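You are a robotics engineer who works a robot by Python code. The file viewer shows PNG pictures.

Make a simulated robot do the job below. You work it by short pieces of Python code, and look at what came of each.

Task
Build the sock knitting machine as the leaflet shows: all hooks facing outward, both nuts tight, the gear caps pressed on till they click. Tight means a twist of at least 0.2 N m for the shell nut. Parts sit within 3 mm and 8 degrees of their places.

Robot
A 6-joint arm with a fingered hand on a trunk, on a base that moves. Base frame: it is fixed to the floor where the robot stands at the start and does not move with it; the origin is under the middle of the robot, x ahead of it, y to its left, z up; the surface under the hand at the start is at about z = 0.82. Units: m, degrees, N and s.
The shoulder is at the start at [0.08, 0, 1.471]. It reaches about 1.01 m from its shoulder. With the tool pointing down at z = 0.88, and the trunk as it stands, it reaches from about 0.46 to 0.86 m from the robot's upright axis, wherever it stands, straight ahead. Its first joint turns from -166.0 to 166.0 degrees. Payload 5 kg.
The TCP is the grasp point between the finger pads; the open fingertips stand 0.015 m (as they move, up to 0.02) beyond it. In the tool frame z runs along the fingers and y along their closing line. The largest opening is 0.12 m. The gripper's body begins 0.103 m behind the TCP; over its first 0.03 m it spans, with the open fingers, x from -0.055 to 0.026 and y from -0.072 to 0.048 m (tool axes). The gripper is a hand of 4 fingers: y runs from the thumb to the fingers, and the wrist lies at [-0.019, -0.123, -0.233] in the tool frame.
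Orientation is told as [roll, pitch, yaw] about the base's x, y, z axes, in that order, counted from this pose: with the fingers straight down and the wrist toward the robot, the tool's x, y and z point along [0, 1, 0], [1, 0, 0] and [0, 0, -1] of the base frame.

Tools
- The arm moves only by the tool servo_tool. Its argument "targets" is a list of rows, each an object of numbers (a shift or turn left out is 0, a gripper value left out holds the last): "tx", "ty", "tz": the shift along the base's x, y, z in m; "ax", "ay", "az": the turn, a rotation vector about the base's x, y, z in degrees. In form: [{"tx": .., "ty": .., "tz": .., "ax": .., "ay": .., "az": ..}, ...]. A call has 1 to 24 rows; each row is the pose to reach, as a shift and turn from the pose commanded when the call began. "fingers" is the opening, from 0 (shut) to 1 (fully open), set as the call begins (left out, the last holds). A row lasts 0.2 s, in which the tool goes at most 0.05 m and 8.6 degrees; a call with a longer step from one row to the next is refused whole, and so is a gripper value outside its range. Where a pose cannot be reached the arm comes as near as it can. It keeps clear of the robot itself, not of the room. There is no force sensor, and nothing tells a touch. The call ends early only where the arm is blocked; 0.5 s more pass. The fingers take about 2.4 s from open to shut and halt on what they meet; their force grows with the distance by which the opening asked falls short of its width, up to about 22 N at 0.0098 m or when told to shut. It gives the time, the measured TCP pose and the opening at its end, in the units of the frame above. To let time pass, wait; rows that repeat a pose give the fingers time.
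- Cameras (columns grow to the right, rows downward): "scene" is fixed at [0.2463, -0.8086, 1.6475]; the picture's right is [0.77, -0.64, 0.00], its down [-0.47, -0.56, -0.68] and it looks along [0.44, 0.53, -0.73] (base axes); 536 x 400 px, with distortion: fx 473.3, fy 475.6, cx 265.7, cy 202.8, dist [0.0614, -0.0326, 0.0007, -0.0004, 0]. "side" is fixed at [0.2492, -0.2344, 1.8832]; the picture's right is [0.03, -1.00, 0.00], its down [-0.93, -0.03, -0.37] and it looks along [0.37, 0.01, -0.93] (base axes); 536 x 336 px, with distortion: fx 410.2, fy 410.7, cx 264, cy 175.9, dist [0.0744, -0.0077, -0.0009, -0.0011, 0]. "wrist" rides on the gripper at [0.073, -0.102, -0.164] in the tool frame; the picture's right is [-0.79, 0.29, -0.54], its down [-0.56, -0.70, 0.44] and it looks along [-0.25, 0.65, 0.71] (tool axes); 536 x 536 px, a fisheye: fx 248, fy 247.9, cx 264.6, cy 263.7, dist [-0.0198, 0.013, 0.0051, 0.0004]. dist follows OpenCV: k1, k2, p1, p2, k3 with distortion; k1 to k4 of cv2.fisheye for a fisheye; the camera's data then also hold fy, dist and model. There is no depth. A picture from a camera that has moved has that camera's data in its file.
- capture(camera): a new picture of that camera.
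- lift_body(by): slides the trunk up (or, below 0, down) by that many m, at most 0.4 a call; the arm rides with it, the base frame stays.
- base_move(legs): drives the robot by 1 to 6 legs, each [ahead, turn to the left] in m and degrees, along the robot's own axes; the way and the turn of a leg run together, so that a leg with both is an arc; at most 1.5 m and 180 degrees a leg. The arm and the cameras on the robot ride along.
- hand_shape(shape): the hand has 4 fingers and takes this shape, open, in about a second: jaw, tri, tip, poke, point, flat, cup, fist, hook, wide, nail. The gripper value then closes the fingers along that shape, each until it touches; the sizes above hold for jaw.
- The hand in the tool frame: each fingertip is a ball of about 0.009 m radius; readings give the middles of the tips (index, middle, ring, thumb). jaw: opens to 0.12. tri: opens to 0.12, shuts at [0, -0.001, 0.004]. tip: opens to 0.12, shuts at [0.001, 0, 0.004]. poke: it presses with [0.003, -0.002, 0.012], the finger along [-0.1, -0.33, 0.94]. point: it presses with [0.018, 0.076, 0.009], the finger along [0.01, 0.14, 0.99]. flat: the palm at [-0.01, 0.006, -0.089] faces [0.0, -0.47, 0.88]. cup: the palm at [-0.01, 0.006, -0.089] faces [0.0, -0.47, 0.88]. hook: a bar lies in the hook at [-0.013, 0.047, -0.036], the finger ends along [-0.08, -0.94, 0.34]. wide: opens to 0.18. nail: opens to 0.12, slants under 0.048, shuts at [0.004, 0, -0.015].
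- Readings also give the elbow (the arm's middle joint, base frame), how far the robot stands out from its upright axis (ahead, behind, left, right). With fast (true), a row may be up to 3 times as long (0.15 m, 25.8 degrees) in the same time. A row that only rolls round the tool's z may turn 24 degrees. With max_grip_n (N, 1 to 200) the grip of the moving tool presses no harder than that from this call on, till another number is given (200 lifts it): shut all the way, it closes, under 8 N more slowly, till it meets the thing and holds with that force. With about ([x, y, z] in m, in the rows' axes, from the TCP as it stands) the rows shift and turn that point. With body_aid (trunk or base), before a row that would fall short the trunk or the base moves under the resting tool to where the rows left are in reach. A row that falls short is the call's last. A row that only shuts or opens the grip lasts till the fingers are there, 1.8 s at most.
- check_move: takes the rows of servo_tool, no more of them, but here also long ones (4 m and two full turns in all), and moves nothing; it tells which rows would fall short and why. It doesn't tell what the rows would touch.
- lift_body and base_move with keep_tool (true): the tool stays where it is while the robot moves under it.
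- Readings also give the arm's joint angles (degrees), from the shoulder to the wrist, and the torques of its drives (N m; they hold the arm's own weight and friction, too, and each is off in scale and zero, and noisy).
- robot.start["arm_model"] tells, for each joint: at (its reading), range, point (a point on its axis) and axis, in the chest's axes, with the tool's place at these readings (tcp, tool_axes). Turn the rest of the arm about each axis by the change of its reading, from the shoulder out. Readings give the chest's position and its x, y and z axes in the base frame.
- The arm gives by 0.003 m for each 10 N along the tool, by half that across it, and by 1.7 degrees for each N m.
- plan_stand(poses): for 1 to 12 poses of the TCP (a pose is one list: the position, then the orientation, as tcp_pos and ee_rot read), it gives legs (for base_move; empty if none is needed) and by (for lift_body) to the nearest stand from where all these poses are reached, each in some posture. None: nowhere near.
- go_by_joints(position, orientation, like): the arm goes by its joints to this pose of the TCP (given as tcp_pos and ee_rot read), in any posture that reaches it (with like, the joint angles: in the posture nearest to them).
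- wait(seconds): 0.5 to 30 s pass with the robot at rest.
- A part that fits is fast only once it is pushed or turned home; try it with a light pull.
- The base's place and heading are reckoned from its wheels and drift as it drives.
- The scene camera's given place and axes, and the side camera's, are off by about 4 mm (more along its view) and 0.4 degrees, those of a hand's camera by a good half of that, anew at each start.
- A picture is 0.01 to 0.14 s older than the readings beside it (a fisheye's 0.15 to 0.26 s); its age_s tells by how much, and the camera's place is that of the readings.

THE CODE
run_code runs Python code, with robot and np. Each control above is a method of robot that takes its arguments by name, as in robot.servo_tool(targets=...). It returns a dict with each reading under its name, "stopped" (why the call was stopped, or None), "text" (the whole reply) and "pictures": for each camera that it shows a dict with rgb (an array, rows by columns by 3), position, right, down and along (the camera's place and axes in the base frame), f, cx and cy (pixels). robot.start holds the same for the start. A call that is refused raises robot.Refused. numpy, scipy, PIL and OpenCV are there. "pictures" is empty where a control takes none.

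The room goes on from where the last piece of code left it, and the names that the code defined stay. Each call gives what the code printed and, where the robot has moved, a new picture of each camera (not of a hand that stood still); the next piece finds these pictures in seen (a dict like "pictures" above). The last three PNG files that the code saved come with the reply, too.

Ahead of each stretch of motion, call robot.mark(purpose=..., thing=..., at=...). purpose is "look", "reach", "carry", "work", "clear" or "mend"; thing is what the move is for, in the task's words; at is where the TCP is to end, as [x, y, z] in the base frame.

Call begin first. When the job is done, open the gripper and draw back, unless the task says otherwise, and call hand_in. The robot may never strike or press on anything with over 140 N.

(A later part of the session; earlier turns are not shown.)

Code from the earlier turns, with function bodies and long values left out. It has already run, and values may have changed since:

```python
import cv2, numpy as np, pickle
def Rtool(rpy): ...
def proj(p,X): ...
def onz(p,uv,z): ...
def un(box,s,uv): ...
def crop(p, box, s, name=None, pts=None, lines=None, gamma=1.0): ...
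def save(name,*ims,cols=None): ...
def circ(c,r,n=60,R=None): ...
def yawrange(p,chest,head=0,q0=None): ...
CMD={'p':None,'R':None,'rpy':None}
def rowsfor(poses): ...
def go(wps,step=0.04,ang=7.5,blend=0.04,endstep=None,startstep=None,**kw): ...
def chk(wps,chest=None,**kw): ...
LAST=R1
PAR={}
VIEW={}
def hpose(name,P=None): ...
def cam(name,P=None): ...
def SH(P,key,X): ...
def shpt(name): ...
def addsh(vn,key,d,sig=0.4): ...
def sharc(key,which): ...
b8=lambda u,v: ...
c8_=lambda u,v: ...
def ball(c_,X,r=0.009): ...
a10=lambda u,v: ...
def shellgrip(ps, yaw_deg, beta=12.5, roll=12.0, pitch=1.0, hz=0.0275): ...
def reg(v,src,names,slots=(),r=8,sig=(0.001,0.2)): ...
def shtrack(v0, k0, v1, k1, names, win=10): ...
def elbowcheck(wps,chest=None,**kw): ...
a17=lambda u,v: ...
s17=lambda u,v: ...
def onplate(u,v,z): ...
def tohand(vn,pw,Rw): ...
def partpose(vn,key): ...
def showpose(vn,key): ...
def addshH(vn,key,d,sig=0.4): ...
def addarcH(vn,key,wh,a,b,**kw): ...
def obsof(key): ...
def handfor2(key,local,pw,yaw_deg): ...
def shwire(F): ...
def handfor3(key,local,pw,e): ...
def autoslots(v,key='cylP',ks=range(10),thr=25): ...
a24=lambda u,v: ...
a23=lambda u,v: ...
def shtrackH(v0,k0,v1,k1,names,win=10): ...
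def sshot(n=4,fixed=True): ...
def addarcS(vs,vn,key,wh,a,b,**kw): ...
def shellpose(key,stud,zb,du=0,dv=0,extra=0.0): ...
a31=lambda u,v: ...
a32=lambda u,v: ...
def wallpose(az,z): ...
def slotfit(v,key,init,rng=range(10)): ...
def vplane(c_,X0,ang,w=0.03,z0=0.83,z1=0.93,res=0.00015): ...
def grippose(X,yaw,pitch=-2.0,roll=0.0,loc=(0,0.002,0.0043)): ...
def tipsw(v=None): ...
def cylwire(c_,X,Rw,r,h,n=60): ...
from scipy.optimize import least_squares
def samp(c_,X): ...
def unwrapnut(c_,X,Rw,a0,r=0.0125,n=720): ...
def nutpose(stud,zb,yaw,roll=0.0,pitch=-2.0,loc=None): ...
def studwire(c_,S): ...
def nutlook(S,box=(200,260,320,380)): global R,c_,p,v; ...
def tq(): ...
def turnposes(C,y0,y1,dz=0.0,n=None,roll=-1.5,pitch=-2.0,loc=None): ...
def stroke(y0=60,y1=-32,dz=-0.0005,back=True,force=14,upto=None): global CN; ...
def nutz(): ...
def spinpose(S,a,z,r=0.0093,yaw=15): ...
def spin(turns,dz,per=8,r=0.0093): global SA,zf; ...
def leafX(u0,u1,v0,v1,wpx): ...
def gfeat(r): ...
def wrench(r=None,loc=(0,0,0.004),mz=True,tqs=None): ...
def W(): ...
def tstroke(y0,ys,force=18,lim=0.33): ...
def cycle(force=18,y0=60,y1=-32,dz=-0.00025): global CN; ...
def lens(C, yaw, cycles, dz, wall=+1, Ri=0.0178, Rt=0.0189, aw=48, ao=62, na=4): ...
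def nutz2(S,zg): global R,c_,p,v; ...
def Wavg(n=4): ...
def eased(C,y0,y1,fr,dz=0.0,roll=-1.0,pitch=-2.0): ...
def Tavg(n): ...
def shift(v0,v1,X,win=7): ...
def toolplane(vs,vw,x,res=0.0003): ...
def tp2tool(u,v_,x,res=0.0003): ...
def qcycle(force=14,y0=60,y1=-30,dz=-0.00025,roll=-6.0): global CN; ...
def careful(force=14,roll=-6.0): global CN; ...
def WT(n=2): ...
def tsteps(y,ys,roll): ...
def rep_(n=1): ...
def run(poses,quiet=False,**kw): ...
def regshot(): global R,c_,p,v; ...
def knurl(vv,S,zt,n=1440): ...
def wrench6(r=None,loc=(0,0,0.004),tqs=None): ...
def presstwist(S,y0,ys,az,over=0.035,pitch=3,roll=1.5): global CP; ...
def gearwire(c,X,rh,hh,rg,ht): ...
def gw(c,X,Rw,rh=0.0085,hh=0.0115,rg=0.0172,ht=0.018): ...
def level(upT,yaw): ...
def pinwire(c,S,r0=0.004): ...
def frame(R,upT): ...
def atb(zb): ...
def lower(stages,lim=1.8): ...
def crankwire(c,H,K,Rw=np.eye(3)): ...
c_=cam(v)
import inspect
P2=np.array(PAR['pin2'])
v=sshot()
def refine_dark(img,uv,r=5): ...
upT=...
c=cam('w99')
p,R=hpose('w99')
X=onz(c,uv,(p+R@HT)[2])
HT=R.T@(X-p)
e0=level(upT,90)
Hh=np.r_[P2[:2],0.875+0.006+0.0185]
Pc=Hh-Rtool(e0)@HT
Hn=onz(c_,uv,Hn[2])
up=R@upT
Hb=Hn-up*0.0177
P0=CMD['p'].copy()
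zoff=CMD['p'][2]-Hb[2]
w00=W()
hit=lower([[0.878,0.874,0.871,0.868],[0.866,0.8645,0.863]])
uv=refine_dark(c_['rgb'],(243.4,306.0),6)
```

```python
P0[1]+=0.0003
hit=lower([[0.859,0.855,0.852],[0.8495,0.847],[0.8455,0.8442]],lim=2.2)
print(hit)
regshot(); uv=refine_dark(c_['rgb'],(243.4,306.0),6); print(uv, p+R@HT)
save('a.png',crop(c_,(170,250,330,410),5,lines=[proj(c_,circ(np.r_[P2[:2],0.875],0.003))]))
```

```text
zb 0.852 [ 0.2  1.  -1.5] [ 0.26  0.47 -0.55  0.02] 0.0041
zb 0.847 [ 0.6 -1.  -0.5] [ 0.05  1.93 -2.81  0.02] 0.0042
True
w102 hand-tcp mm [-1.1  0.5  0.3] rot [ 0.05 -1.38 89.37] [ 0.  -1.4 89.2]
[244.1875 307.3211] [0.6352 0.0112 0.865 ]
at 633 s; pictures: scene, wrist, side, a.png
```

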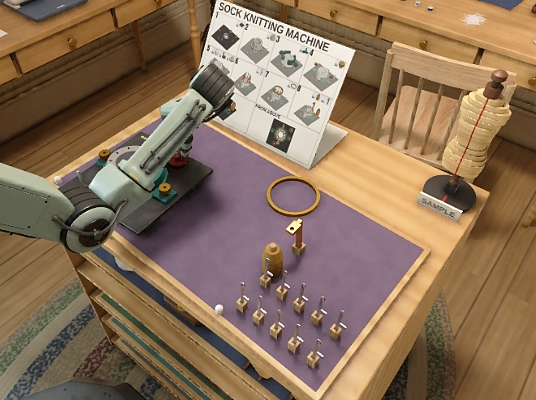

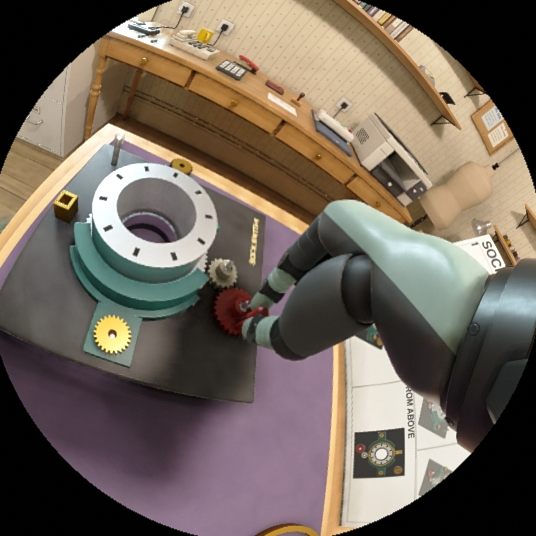

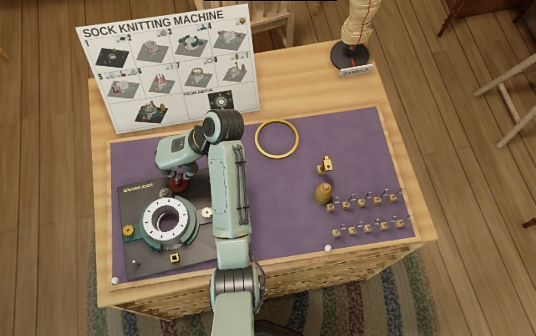

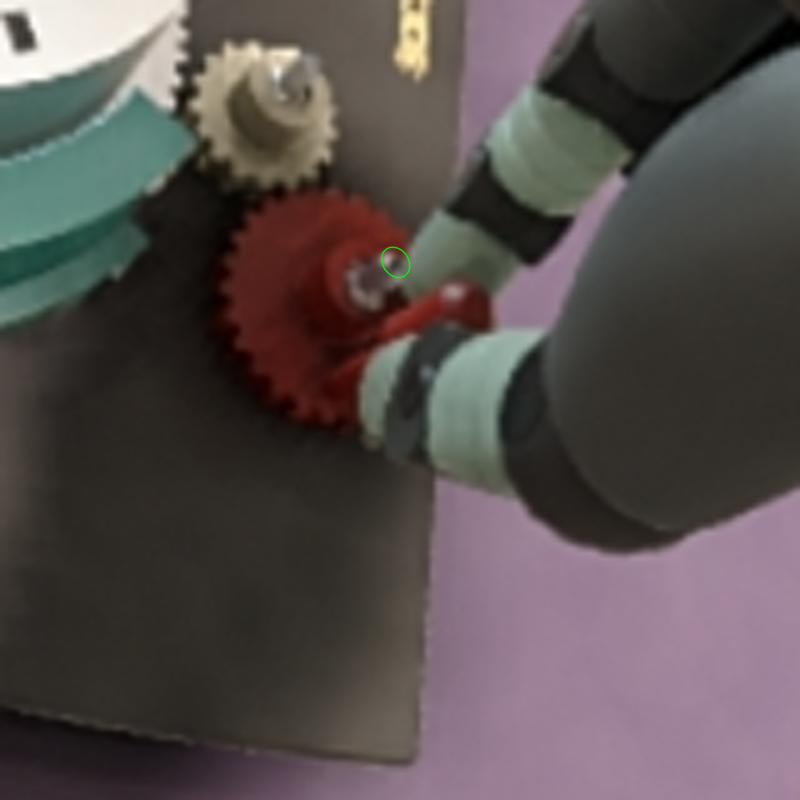

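```python
robot.mark(purpose='clear',thing='crank gear',at=[float(CMD['p'][0]),float(CMD['p'][1]),0.93])
run([(CMD['p'],CMD['rpy'])],fingers=0.24)
go([(CMD['p']+[0,0,0.03],CMD['rpy'])],step=0.015,startstep=0.006)
regshot(); P1=np.array(PAR['pin1'])
L=[]
for Pp,rr in [(P1,0.0175),(P2,0.025)]:
    L+=[proj(c_,circ(np.r_[Pp[:2],0.875],0.003)),proj(c_,circ(np.r_[Pp[:2],0.8635],0.0085)),proj(c_,circ(np.r_[Pp[:2],0.8515],rr))]
save('a.png',crop(c_,(170,250,280,360),7,lines=L),crop(c_,(170,250,280,360),7,gamma=0.7))
```

```text
t 634.7 stop None tcp [0.6426, -0.0048, 0.8938] [0.0, -1.4, 89.2] err mm [-0.   0.2 -1.9] w 0.0292 q [6.4, 28.5, 0.0, 87.9, 40.1, -106.3, -67.8] tq [0.66, 24.86, -0.13, 9.12, 1.05, 0.33, 0.04] chest z 1.3468
  TEXT: ["joints allow a turn about the tool's z of: [150.0, -20.0]"]
t 636.0 stop None tcp [0.6431, -0.0051, 0.9245] [0.0, -1.4, 89.2] err mm [ 0.5 -0.1 -1.2] w 0.0292 q [6.4, 30.1, 0.0, 90.6, 40.9, -109.5, -64.8] tq [0.3, 25.51, -0.13, 8.88, 1.05, 0.36, 0.11] chest z 1.3468
  TEXT: ["joints allow a turn about the tool's z of: [140.0, -10.0]"]
w103 hand-tcp mm [-1.3 -0.8 -0.3] rot [-0.04 -1.34 89.34] [ 0.  -1.4 89.2]
at 636 s; pictures: scene, wrist, side, a.png
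```

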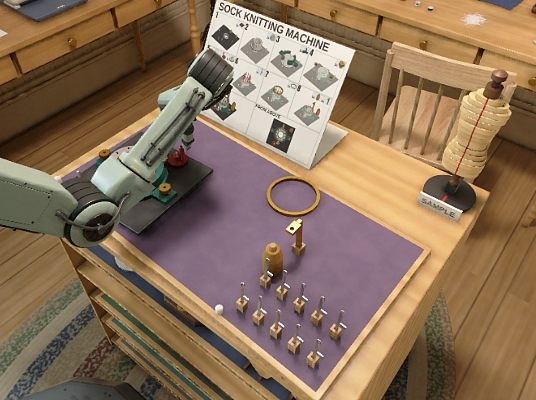

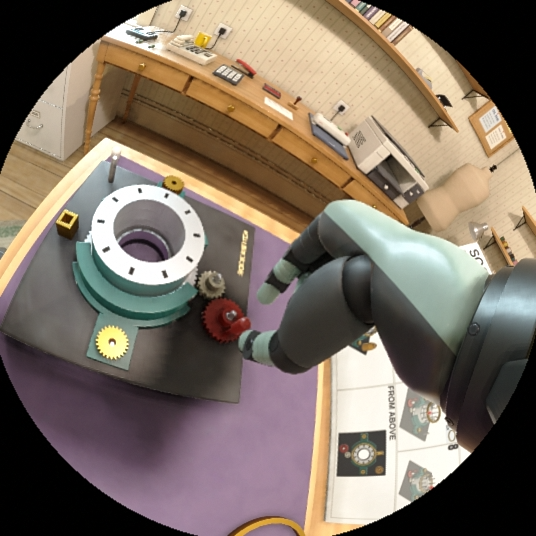

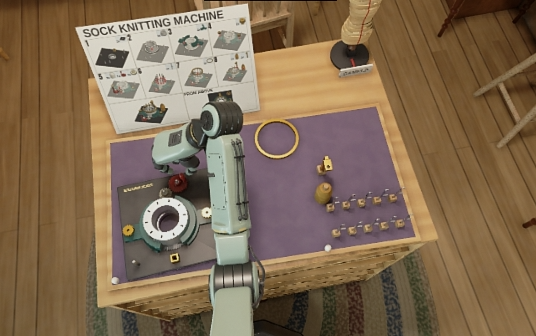

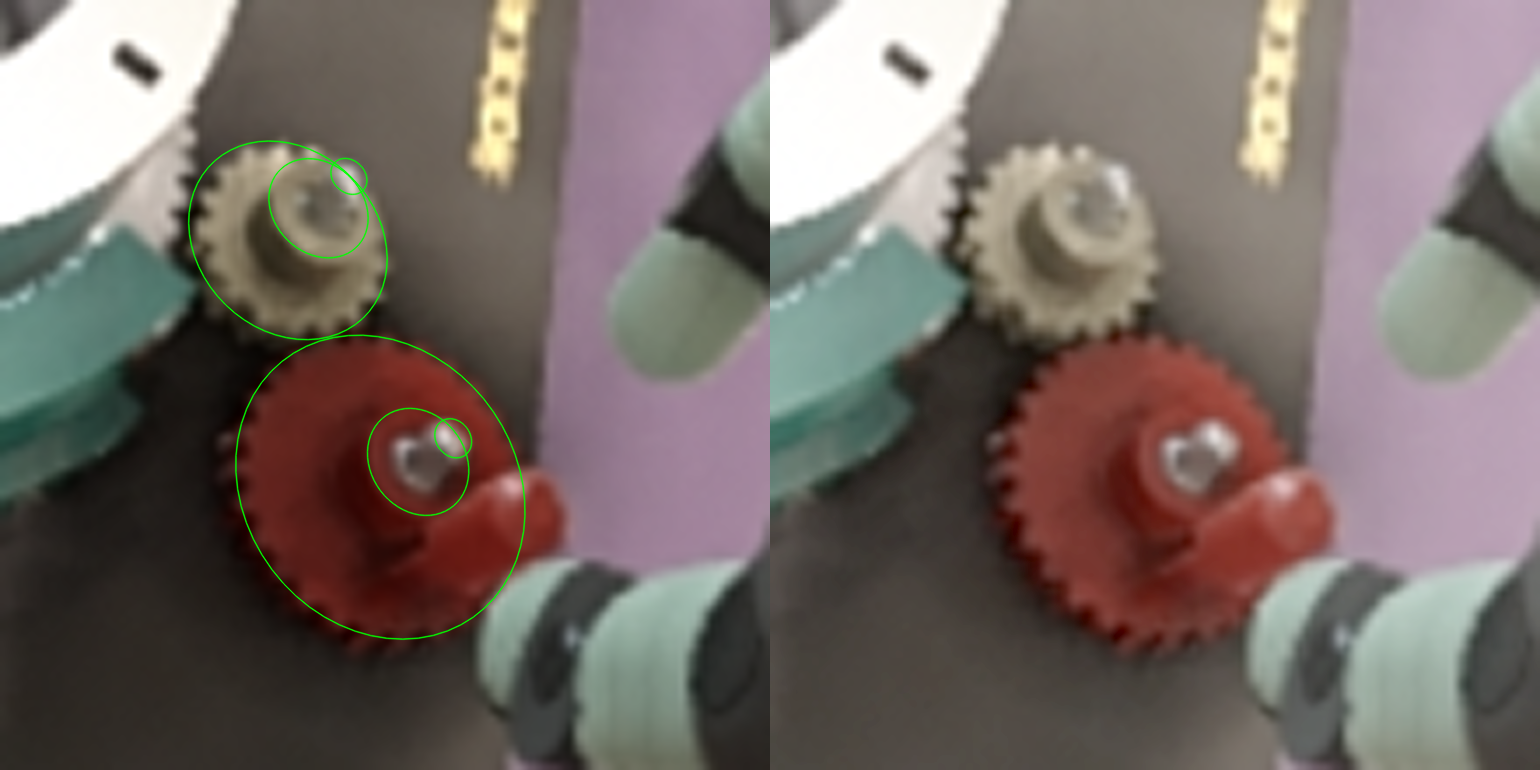

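```python
print(PAR['capA'],PAR['capB'])
def bestviews(X,n=6,maxang=60):
    out=[]
    for k in VIEW:
        if k[0]!='w': continue
        c=cam(k); d=X-c['position']; a=np.degrees(np.arccos(d@c['along']/np.linalg.norm(d)))
        if a<maxang: out.append((np.linalg.norm(d),k,a))
    return sorted(out)[:n]
ims=[]
for nm in ['capA','capB']:
    X=np.array(PAR[nm]); bv=bestviews(X,40); print([(round(a,3),k,round(b)) for a,k,b in bv][:14])
    for d,k,a in bv[:12:2]:
        c=cam(k); u=proj(c,X[None])[0]; u=np.round(u).astype(int)
        ims.append(crop(c,(u[0]-20,u[1]-20,u[0]+20,u[1]+20),6))
save('a.png',*ims,cols=6)
```

```text
[0.3797 0.1385 0.8432] [ 0.4729 -0.3875  0.8409]
[(np.float64(0.177), 'w28', 45), (np.float64(0.184), 'w27', 45), (np.float64(0.193), 'w26', 45), (np.float64(0.194), 'w71', 43), (np.float64(0.209), 'w74', 43), (np.float64(0.21), 'w75', 44), (np.float64(0.211), 'w73', 42), (np.float64(0.214), 'w66', 36), (np.float64(0.215), 'w76', 45), (np.float64(0.217), 'w81', 41), (np.float64(0.219), 'w82', 43), (np.float64(0.219), 'w72', 38), (np.float64(0.219), 'w77', 45), (np.float64(0.22), 'w80', 39)]
[(np.float64(0.286), 'w63', 55), (np.float64(0.3), 'w62', 53), (np.float64(0.355), 'w64', 49), (np.float64(0.415), 'w49', 60), (np.float64(0.415), 'w51', 58), (np.float64(0.416), 'w87', 60), (np.float64(0.437), 'w88', 53), (np.float64(0.443), 'w89', 51), (np.float64(0.447), 'w59', 49), (np.float64(0.448), 'w60', 52), (np.float64(0.457), 'w61', 50), (np.float64(0.472), 'w58', 37), (np.float64(0.474), 'w57', 38), (np.float64(0.477), 'w48', 38)]
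at 636 s; pictures: a.png
```

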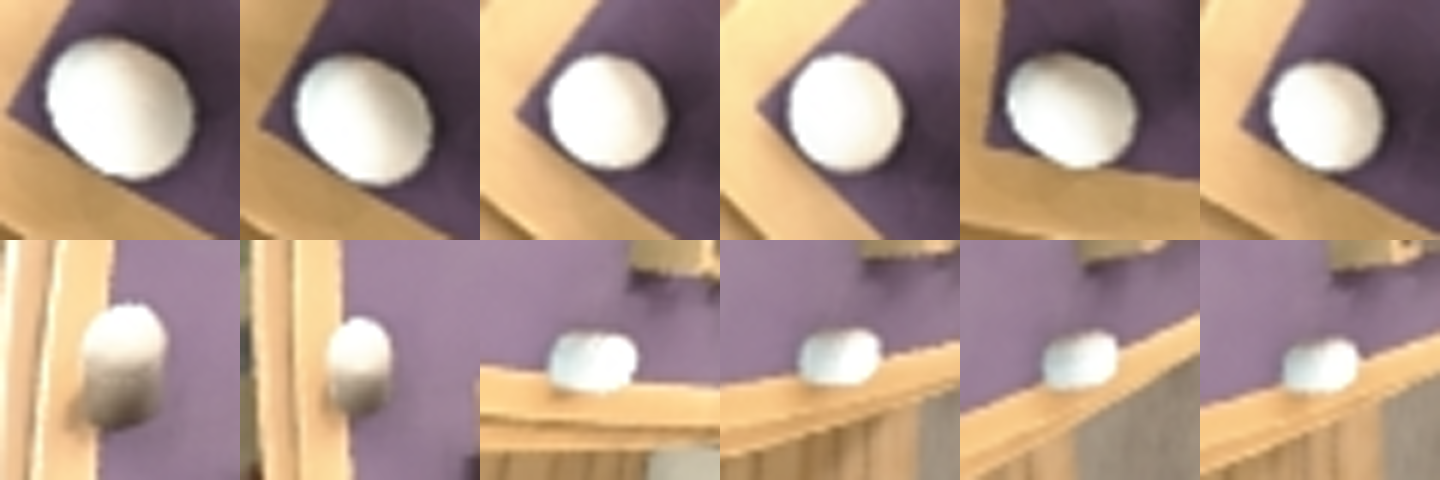

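```python
import cv2
from scipy.spatial import ConvexHull
from scipy.ndimage import map_coordinates
def cappts(X,r,h1,h2,Rw=np.eye(3)):
    t=np.linspace(0,2*np.pi,36,endpoint=False); prof=[(r,0),(r,h1)]+[(r*np.cos(a),h1+h2*np.sin(a)) for a in np.linspace(0.15,np.pi/2,9)]
    Q=np.vstack([np.c_[rr*np.cos(t),rr*np.sin(t),np.full(len(t),z)] for rr,z in prof]); return X+Q@Rw.T
def hull2(c,Q):
    u=proj(c,Q); h=ConvexHull(u); return u[np.r_[h.vertices,h.vertices[0]]],h.equations
def capedge(c,X,r=0.0085,h1=0.011,h2=0.007,Rw=np.eye(3),n=36,rng=3.0):
    u,eq=hull2(c,cappts(X,r,h1,h2,Rw)); ce=(u.max(0)+u.min(0))/2; img=c['rgb'].astype(float); out=[]
    for a in np.linspace(0,2*np.pi,n,endpoint=False):
        d=np.array([np.cos(a),np.sin(a)]); den=eq[:,:2]@d; s=np.min(-(eq[:,:2]@ce+eq[:,2])[den>1e-6]/den[den>1e-6])
        ss=np.arange(s-rng,s+rng,0.1); P_=ce+ss[:,None]*d
        col=np.array([map_coordinates(img[:,:,k],[P_[:,1],P_[:,0]],order=3,mode='nearest') for k in range(3)]).T
        g=np.linalg.norm(np.gradient(col,axis=0),axis=1); i=np.argmax(g)
        if 2<i<len(ss)-3 and g[i]>3: out.append(P_[i])
    return np.array(out)
def capres(c,E,X,r,h1,h2,Rw=np.eye(3)):
    u,eq=hull2(c,cappts(X,r,h1,h2,Rw)); return (E@eq[:,:2].T+eq[:,2]).max(1)
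ZM=0.8348
vsA=['w28','w27','w26','w71','w74','w66','w81','w72','w103','w100']; vsB=['w63','w62','w64','w49','w51','w88']
XA=np.r_[PAR['capA'][:2],ZM]; XB=np.r_[PAR['capB'][:2],ZM]
vsA=vsA[:8]
EA={k:capedge(cam(k),XA) for k in vsA}; EB={k:capedge(cam(k),XB) for k in vsB}
CA={k:cam(k) for k in vsA+vsB}
def f(x):
    out=[]; i=0
    for E_,X in [(EA,np.r_[x[3:5],ZM]),(EB,np.r_[x[5:7],ZM])]:
        for k,E in E_.items():
            o=x[7+2*i:9+2*i]; i+=1
            out+=list(capres(CA[k],E+o,X,*x[:3]))+list(o*1.0)
    return np.array(out)
s=least_squares(f,np.r_[0.0085,0.011,0.007,XA[:2],XB[:2],np.zeros(2*(len(vsA)+len(vsB)))],loss='soft_l1',f_scale=0.3,x_scale=np.r_[[1e-3]*7,[1]*(2*(len(vsA)+len(vsB)))])
print(s.x[:7],np.std(s.fun)); print(s.x[7:].reshape(-1,2).round(1).tolist())
ims=[]
for E_,X in [(EA,np.r_[s.x[3:5],ZM]),(EB,np.r_[s.x[5:7],ZM])]:
    for k in list(E_)[:5]:
        c=CA[k]; u=np.round(proj(c,X[None]+[0,0,0.009])[0]).astype(int)
        ims.append(crop(c,(u[0]-20,u[1]-20,u[0]+20,u[1]+20),7,pts=E_[k][::2],lines=[hull2(c,cappts(X,*s.x[:3]))[0]]))
save('a.png',*ims,cols=5); capfit=s.x[:7].copy()
```

```text
[ 0.0075  0.0118  0.0067  0.3808  0.1391  0.4735 -0.3899] 0.4773728668273106
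[[0.8, 0.3], [1.4, 1.2], [-0.3, -0.9], [0.3, 0.3], [-0.0, -0.0], [0.3, -0.3], [-0.4, -0.3], [-0.4, -0.7], [-0.1, -0.5], [-0.6, -0.5], [0.4, 0.1], [2.5, -0.3], [3.3, -0.0], [2.2, 0.3]]
at 636 s; pictures: a.png
```

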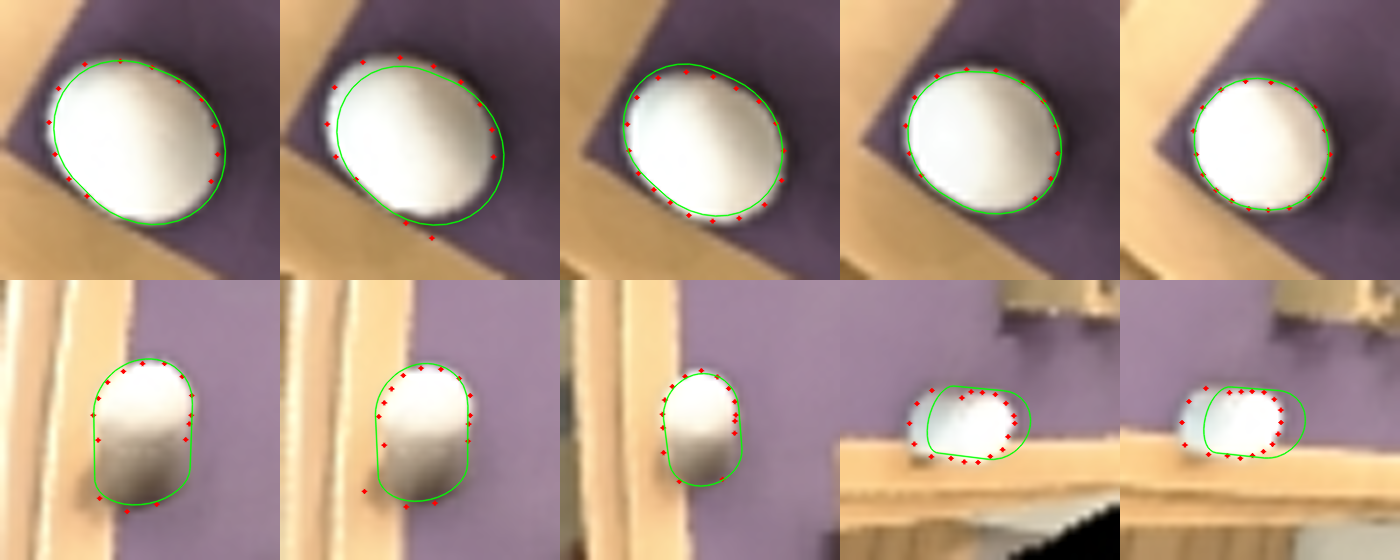

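```python
print({k:np.array(PAR[k]).round(4) for k in ['pFL','pFR','pNL','pNR','plate','pld','bpin','sock']})
c=cam('w66'); XA=np.r_[capfit[3:5],ZM]; XB=np.r_[capfit[5:7],ZM]
u=np.round(proj(c,XA[None])[0]).astype(int)
L=[]
for yaw in [90,]:
    y=np.array([np.cos(np.radians(yaw)),np.sin(np.radians(yaw)),0])
    for sg in (1,-1): L.append(proj(c,circ(XA+sg*y*0.0225+[0,0,0.01],0.009)))
save('a.png',crop(c,(u[0]-90,u[1]-90,u[0]+90,u[1]+90),4,lines=L))
print(yawrange(np.r_[XA[:2],0.849],1.347,12.6)); print(yawrange(np.r_[XA[:2],0.93],1.347,12.6)); print(yawrange(np.r_[P1[:2],0.88],1.347,12.6)); print(yawrange(np.r_[P1[:2],0.94],1.347,12.6))
print(CMD)
```

```text
{'pFL': array([0.622 , 0.1717, 0.8455]), 'pFR': array([ 0.6862, -0.0655,  0.8455]), 'pNL': array([0.3818, 0.1071, 0.8442]), 'pNR': array([ 0.4457, -0.1315,  0.8464]), 'plate': array([0.5224, 0.0195, 0.8411, 0.2637]), 'pld': array([0.1395, 0.1161, 0.1254, 0.1238]), 'bpin': array([0.4194, 0.0868, 0.8835]), 'sock': array([ 0.4338, -0.0043,  0.866 ])}
Traceback (most recent call last):
  File "code179", line 9, in <module>
    print(yawrange(np.r_[XA[:2],0.849],1.347,12.6)); print(yawrange(np.r_[XA[:2],0.93],1.347,12.6)); print(yawrange(np.r_[P1[:2],0.88],1.347,12.6)); print(yawrange(np.r_[P1[:2],0.94],1.347,12.6))
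          ~~~~~~~~^^^^^^^^^^^^^^^^^^^^^^^^^^^^^^^^
TypeError: 'float' object is not subscriptable
at 636 s; pictures: a.png
```

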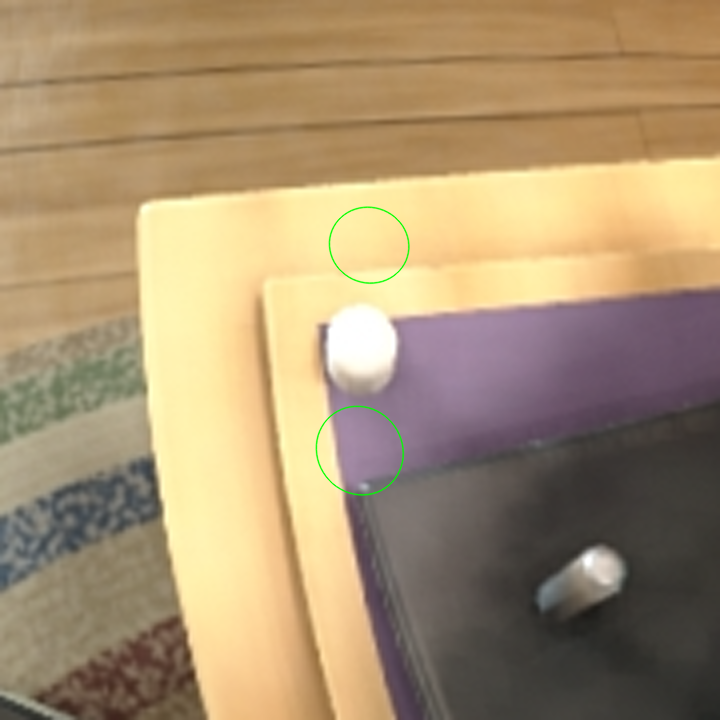

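```python
GA=grippose(XA+[0,0,0.0103],60,loc=(0.001,-0.0003,0.004)); print(GA)
wp=[(np.array([0.60,0.03,0.95]),np.array([0,-2,85])),(np.r_[GA[0][:2]+[0.02,-0.005],0.935],np.array([0,-2,62])),(GA[0]+[0,0,0.035],GA[1])]
print(chk(wp+[GA]))
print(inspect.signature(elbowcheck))
print(LAST['chest position'],LAST['joint angles'],LAST['elbow'])
```

```text
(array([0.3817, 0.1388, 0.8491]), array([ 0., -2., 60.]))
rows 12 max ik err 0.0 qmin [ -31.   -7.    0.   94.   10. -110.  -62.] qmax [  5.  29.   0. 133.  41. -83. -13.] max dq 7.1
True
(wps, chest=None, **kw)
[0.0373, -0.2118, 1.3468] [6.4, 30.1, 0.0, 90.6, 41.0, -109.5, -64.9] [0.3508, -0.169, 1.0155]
at 636 s; pictures: none, as the robot has not moved
```

```python
print(elbowcheck(wp+[GA]))
r=robot.check_move(targets=rowsfor(wp+[GA])); print(r['text'])
```

```text
elbow closest [ 0.3436 -0.1651  1.0088] beyond edge -0.056
None
every row is in reach
fingertips at the last pose, as now bent (base frame): [[0.393, 0.16, 0.844], [0.388, 0.128, 0.904], [0.405, 0.113, 0.914], [0.369, 0.117, 0.844]]
at 636 s; pictures: scene, wrist, side
```

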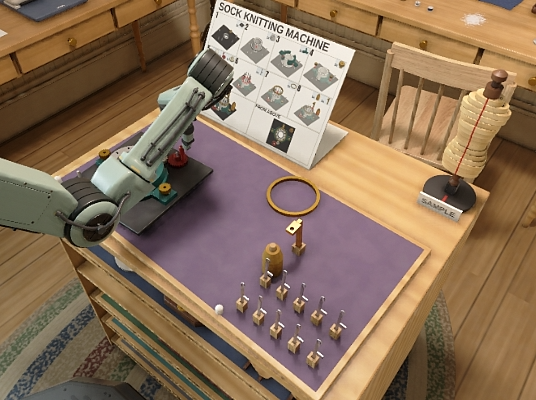

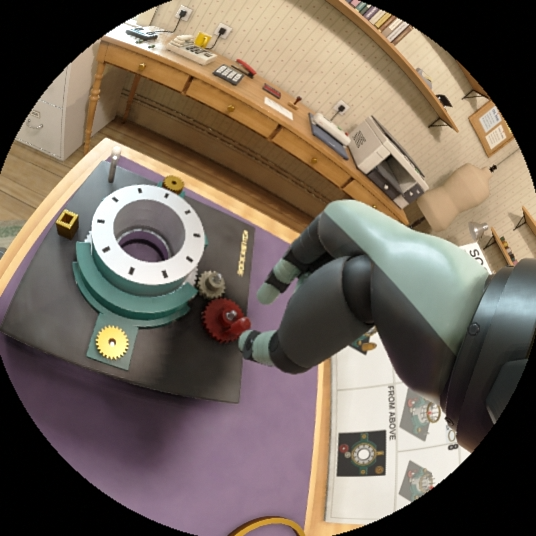

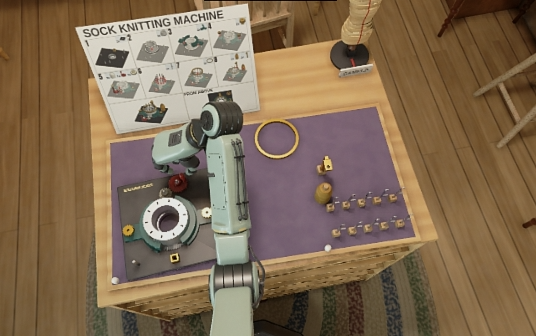

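```python
robot.mark(purpose='reach',thing='gear cap',at=[float(x) for x in GA[0]])
wp[-1]=(GA[0]+[0,0,0.024],GA[1])
go(wp,endstep=0.008,fingers=0.235)
regshot()
E=capedge(c_,XA,*capfit[:3])
s=least_squares(lambda x:capres(c_,E,np.r_[x,ZM],*capfit[:3]),XA[:2],loss='soft_l1',f_scale=0.3,x_scale=1e-3); print(s.x,np.std(s.fun))
t=tipsw(v); print(t[[0,3]],t[[0,3]].mean(0),'hand-CMD',(p-CMD['p'])*1e3)
save('a.png',crop(c_,(200,270,320,390),6,pts=E,lines=[hull2(c_,cappts(np.r_[s.x,ZM],*capfit[:3]))[0]]+[ball(c_,x) for x in t[[0,3]]]))
```

```text
t 639.1 stop None tcp [0.3806, 0.1389, 0.8727] [0.1, -1.9, 59.8] err mm [-1.1  0.1 -0.4] w 0.0287 q [-31.2, -5.0, 0.0, 130.0, 9.9, -87.2, -12.9] tq [1.07, 9.43, 0.01, 10.53, 0.45, 1.22, 0.01] chest z 1.3475
  TEXT: ["joints allow a turn about the tool's z of: [80.0, -60.0]"]
w104 hand-tcp mm [-0.4 -0.6 -1. ] rot [ 0.03 -1.8  59.84] [ 0.1 -2.  59.9]
[0.3787 0.138 ] 0.8764425443807984
[[0.3934 0.1588 0.8688]
 [0.37   0.1174 0.8685]] [0.3817 0.1381 0.8687] hand-CMD [ 0.2167 -0.718  -0.2013]
at 640 s; pictures: scene, wrist, side, a.png
```

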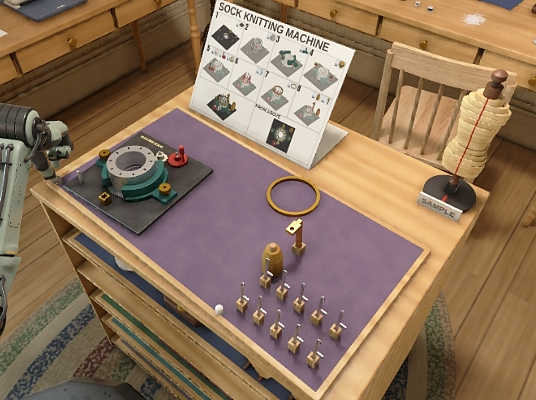

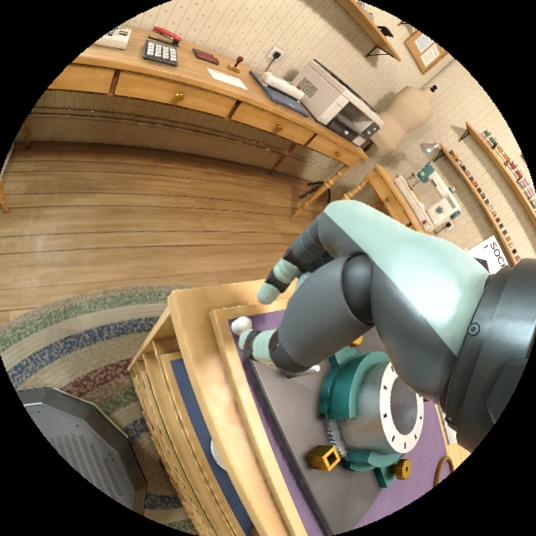

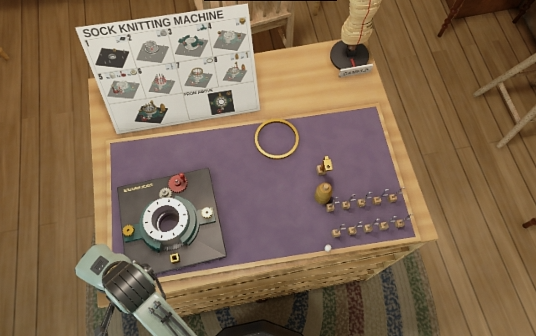

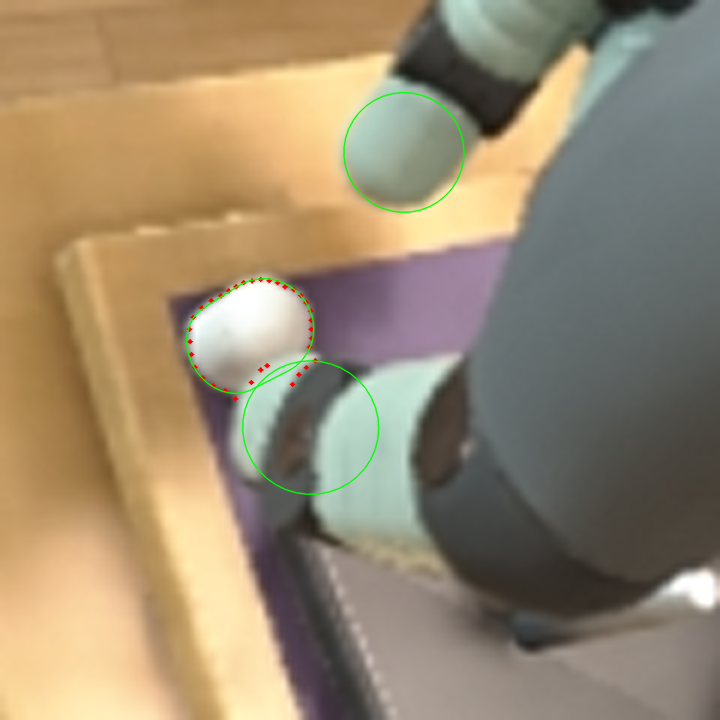

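```python
Xc=np.r_[s.x,ZM]; tg,e_=grippose(Xc+[0,0,0.0101],60,loc=(0.001,-0.0003,0.004)); tg=tg-(p-CMD['p']); print(tg)
w00=W()
go([(tg+[0,0,0.014],e_),(tg,e_)],step=0.008,blend=0.003,endstep=0.003)
v=sshot(); c_=cam(v); p,R=hpose(v); print(W(),w00)
t=tipsw(v); print(t[[0,3]],t[[0,3]].mean(0),'hand-CMD',(p-CMD['p'])*1e3)
E=capedge(c_,Xc,*capfit[:3])
save('a.png',crop(c_,(200,260,320,380),6,pts=E,lines=[hull2(c_,cappts(Xc,*capfit[:3]))[0]]+[ball(c_,x) for x in t[[0,3]]]))
```

```text
[0.3795 0.1384 0.8491]
t 640.8 stop None tcp [0.3781, 0.1399, 0.8487] [0.1, -2.0, 59.9] err mm [-1.4  1.5 -0.4] w 0.0287 q [-31.5, -6.9, 0.0, 127.3, 9.9, -82.6, -13.5] tq [0.57, 8.89, -0.2, 10.29, 0.41, 1.22, 0.02] chest z 1.3475
  TEXT: ["joints allow a turn about the tool's z of: [80.0, -70.0]"]
w105 hand-tcp mm [ 0.3 -1.7 -0.6] rot [ 0.01 -1.82 59.86] [ 0.1 -2.  59.9]
[-0.03 -0.14 -0.38 -0.01] [ 0.02 -0.4  -0.06  0.01]
[[0.3896 0.1602 0.8445]
 [0.3661 0.1188 0.8442]] [0.3778 0.1395 0.8443] hand-CMD [-1.406   1.1    -0.5292]
at 641 s; pictures: scene, wrist, side, a.png
```

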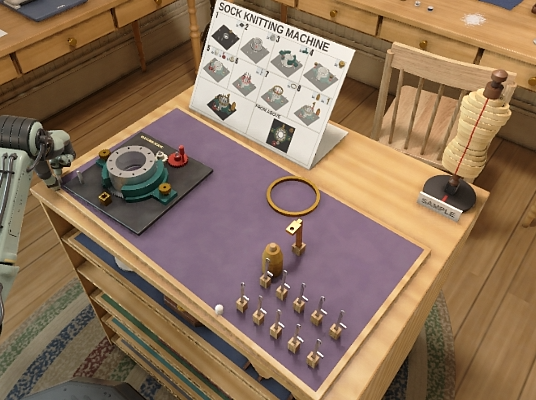

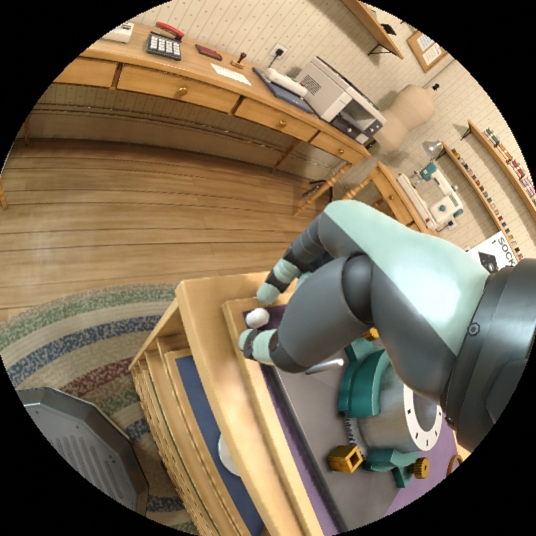

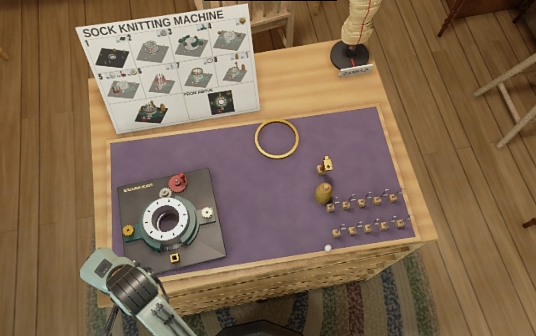

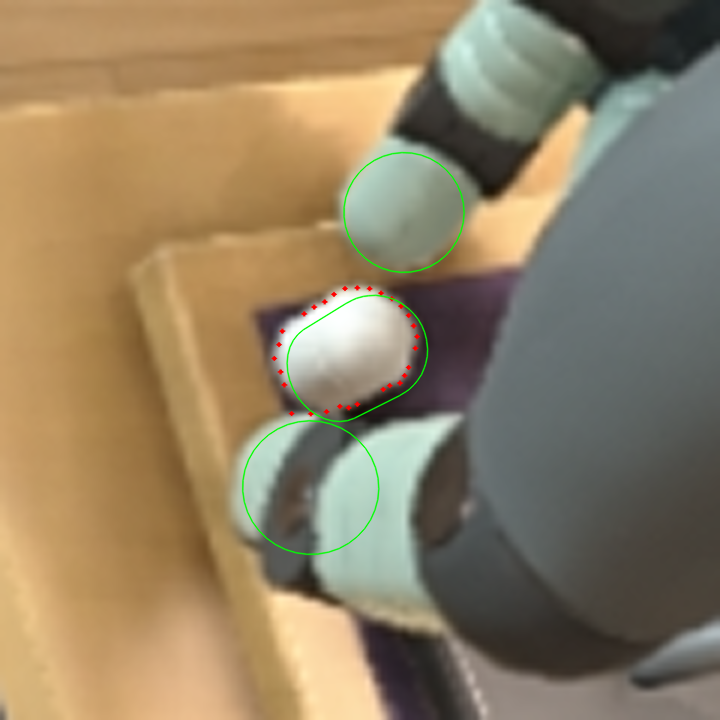

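```python
s=least_squares(lambda x:capres(c_,E,np.r_[x,ZM],*capfit[:3]),Xc[:2],loss='soft_l1',f_scale=0.3,x_scale=1e-3); print(s.x,np.std(s.fun))
Xc=np.r_[s.x,ZM]; print('cap grip point in tool',R.T@(Xc+[0,0,0.0095]-p))
s2=least_squares(lambda x:capres(c_,E,np.r_[x[:2],ZM],*x[2:]),np.r_[Xc[:2],capfit[:3]],loss='soft_l1',f_scale=0.3,x_scale=1e-3); print(s2.x,np.std(s2.fun),R.T@(np.r_[s2.x[:2],ZM+0.0095]-p))
```

```text
[0.3769 0.1391] 0.46844740031083243
cap grip point in tool [ 0.0008 -0.001   0.0043]
[0.377  0.1391 0.0075 0.0121 0.0057] 0.47126092235452477 [ 0.0008 -0.0009  0.0043]
at 641 s; pictures: none, as the robot has not moved
```

```python
vpre=v; upT=R.T@np.array([0,0,1.]); CT=R.T@(Xc-p)
run([(CMD['p'],CMD['rpy'])],fingers=0.0,max_grip_n=7)
run([(CMD['p'],CMD['rpy'])],fingers=0.0,max_grip_n=14)
print(LAST['fingertips'])
robot.mark(purpose='carry',thing='gear cap',at=[float(P1[0]),float(P1[1]),0.882])
go([(CMD['p']+[0,0,0.05],CMD['rpy'])],step=0.02,startstep=0.005)
v=sshot(); c_=cam(v); p,R=hpose(v); t=tipsw(v); print(LAST['fingertips'])
Xc=p+R@CT
save('a.png',crop(c_,(220,280,300,360),9,lines=[hull2(c_,cappts(Xc,*capfit[:3]))[0]]+[ball(c_,x) for x in t[[0,3]]]),crop(c_,(220,280,300,360),9))
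```

```text
t 642.8 stop None tcp [0.378, 0.1398, 0.8487] [0.1, -2.0, 59.9] err mm [-1.5  1.4 -0.4] w 0.0086 q [-31.5, -7.0, 0.0, 127.4, 9.9, -82.6, -13.5] tq [0.16, 9.02, -0.3, 10.3, 0.41, 1.19, 0.06] chest z 1.3475
  TEXT: ["joints allow a turn about the tool's z of: [80.0, -70.0]"]
t 643.6 stop None tcp [0.378, 0.1398, 0.8487] [0.1, -2.0, 59.9] err mm [-1.5  1.4 -0.4] w 0.0044 q [-31.5, -7.0, 0.0, 127.4, 9.9, -82.6, -13.5] tq [0.27, 9.3, -0.33, 10.34, 0.43, 1.17, 0.08] chest z 1.3475
  TEXT: ["joints allow a turn about the tool's z of: [80.0, -70.0]"]
[[0.0029, 0.0033, 0.0043], [-0.0105, -0.0039, -0.0669], [-0.0325, -0.0069, -0.076], [-0.0005, -0.0101, 0.0025]]
t 645.1 stop None tcp [0.3776, 0.1379, 0.8971] [0.1, -2.0, 59.9] err mm [-1.9 -0.5 -2. ] w 0.0 q [-31.5, -3.3, 0.0, 133.1, 9.8, -91.8, -11.9] tq [0.61, 11.02, -0.44, 9.35, 0.42, 1.08, 0.1] chest z 1.3475
  TEXT: ["joints allow a turn about the tool's z of: [70.0, -60.0]"]
w106 hand-tcp mm [ 1.1 -0.5  0.2] rot [ 0.08 -2.02 59.82] [ 0.1 -2.  59.9]
[[0.005, 0.0058, 0.0043], [-0.0112, -0.0041, -0.0579], [-0.0333, -0.008, -0.0677], [-0.0013, -0.007, 0.003]]
at 647 s; pictures: scene, wrist, side, a.png
```

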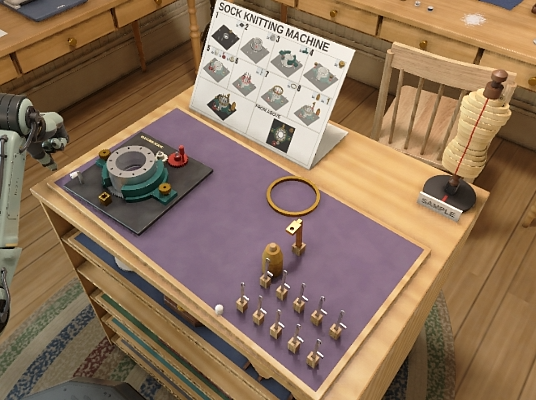

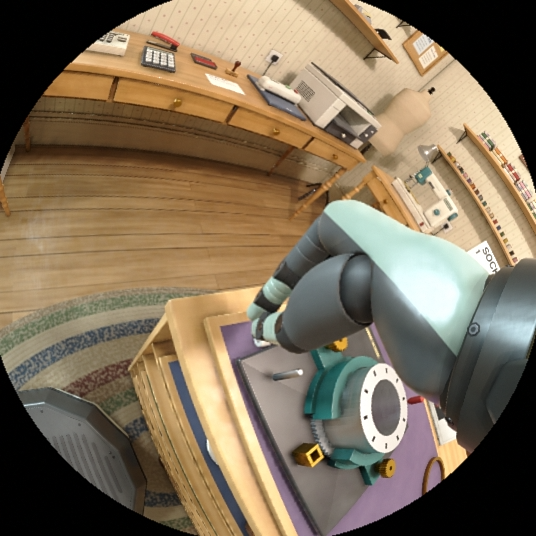

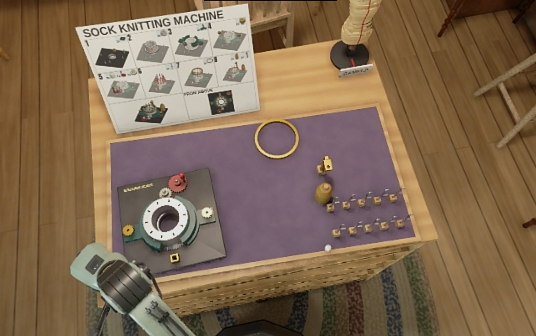

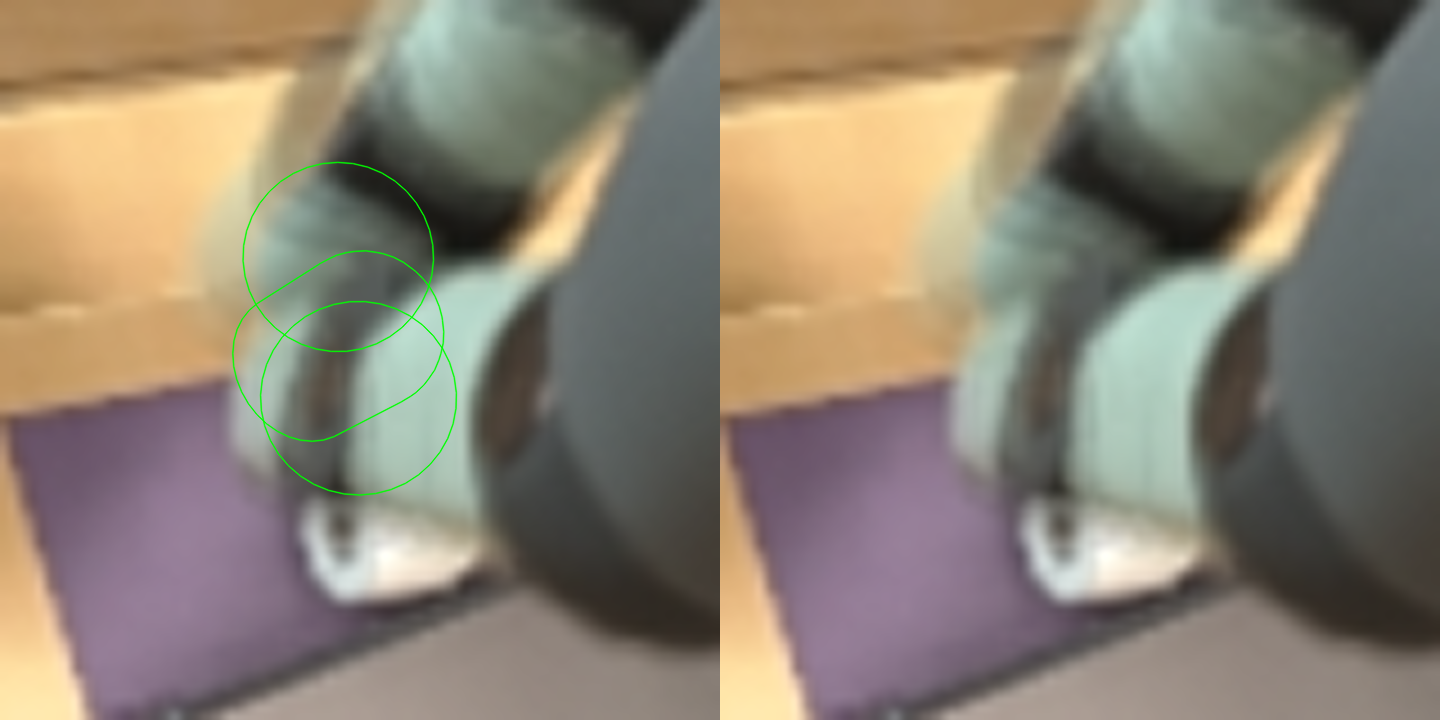

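```python
cs=cam('s106'); cd=cam('d106')
save('a.png',crop(cs,(50,150,110,200),12),crop(cd,(100,250,160,300),12))
save('b.png',crop(c_,(220,300,320,390),9))
print(CMD,LAST['tcp_pos'])
```

```text
{'p': array([0.3795, 0.1384, 0.8991]), 'R': None, 'rpy': array([ 0., -2., 60.])} [0.3777, 0.138, 0.897]
at 647 s; pictures: a.png, b.png
```

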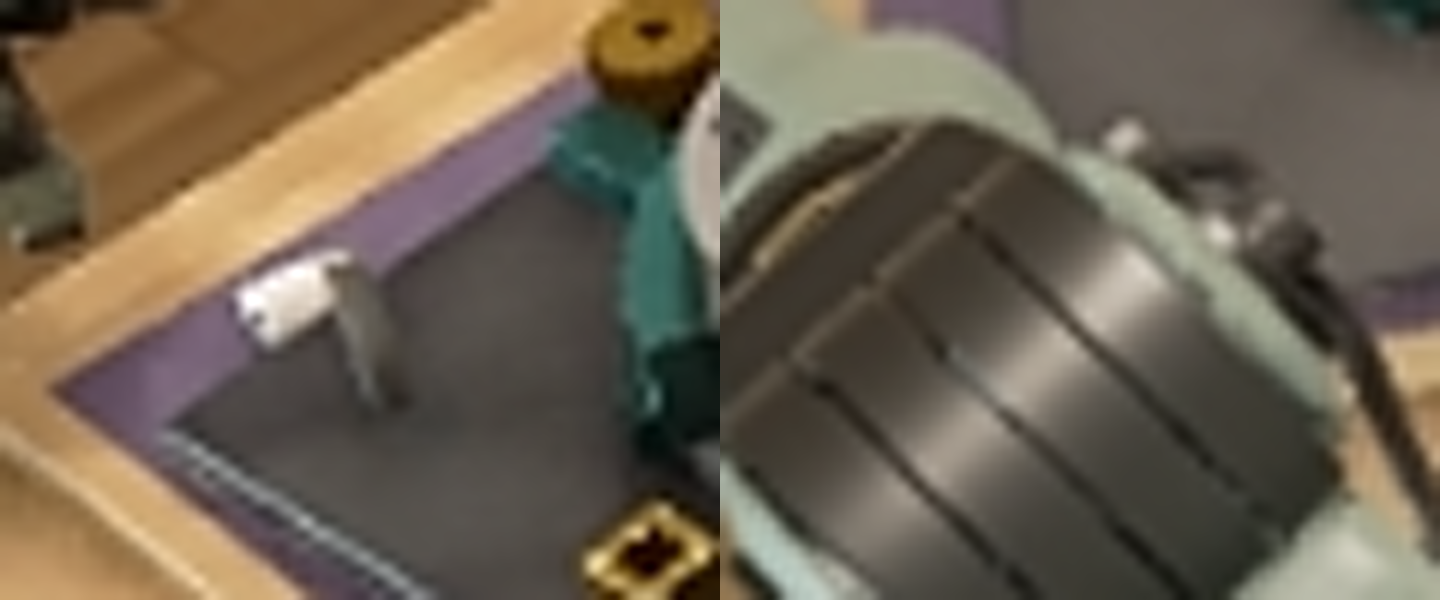

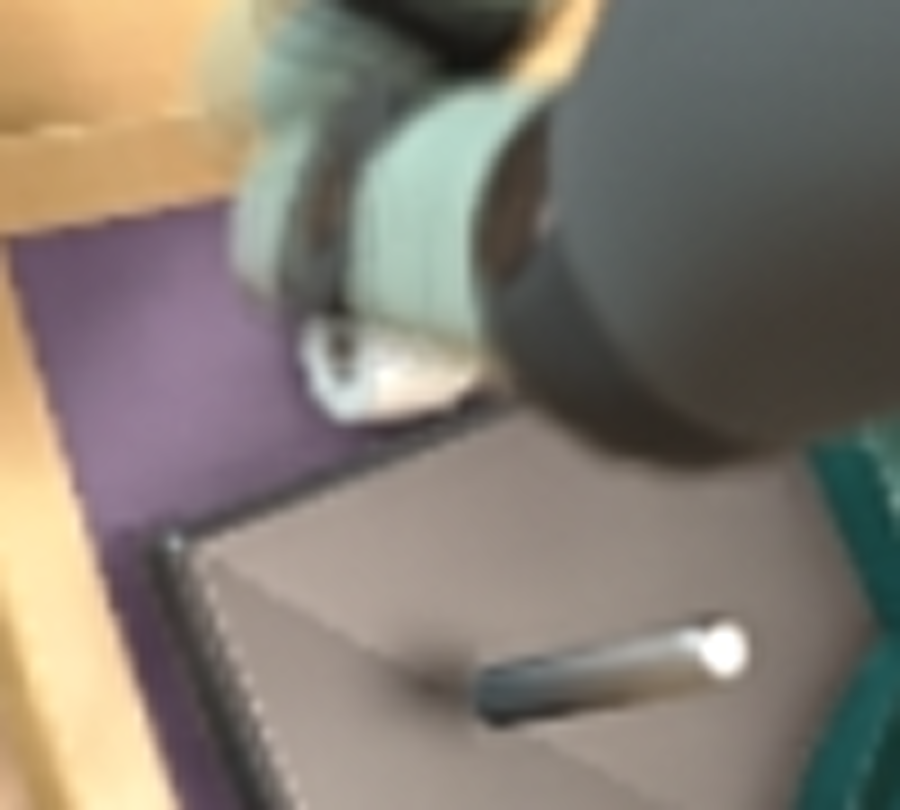

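```python
regshot()
def lieR(az):
    a=np.array([np.cos(np.radians(az)),np.sin(np.radians(az)),0]); b=np.array([0,0,1.]); return np.c_[np.cross(b,a),b,a]
bx=(220,300,320,390)
bore=un(bx,9,(343,345)); print(onz(c_,bore,ZM+0.0075))
cs=cam('s'+v[1:]); bs=un((50,150,110,200),12,(257,320)); ts=un((50,150,110,200),12,(350,272)); print(onz(cs,bs,ZM+0.0075),onz(cs,ts,ZM+0.0075))
B=onz(c_,bore,ZM+0.0075)
for az in [10]:
    Q=cappts(B,*capfit[:3],Rw=lieR(az))
    edge=np.array([PAR['pNL'],PAR['pFL']]); edge[:,2]=0.8455
    el=np.linspace(edge[0],edge[1],30)
    save('a.png',crop(c_,bx,8,lines=[hull2(c_,Q)[0],proj(c_,circ(B,0.0075,R=lieR(az))),proj(c_,circ(B,0.003,R=lieR(az))),proj(c_,el)]),crop(cs,(50,150,110,200),12,lines=[hull2(cs,Q)[0],proj(cs,el)]))
n_=np.array([-np.sin(np.radians(15.1)),np.cos(np.radians(15.1))]); print('dist from edge',(B[:2]-edge[0,:2])@n_)
```

```text
w107 hand-tcp mm [ 1.  -0.4  0. ] rot [ 0.07 -2.02 59.82] [ 0.1 -2.  59.9]
[0.4085 0.1312 0.8423]
[0.4087 0.1284 0.8423] [0.4288 0.1299 0.8423]
dist from edge 0.01635477452896247
at 652 s; pictures: scene, wrist, side, a.png
```

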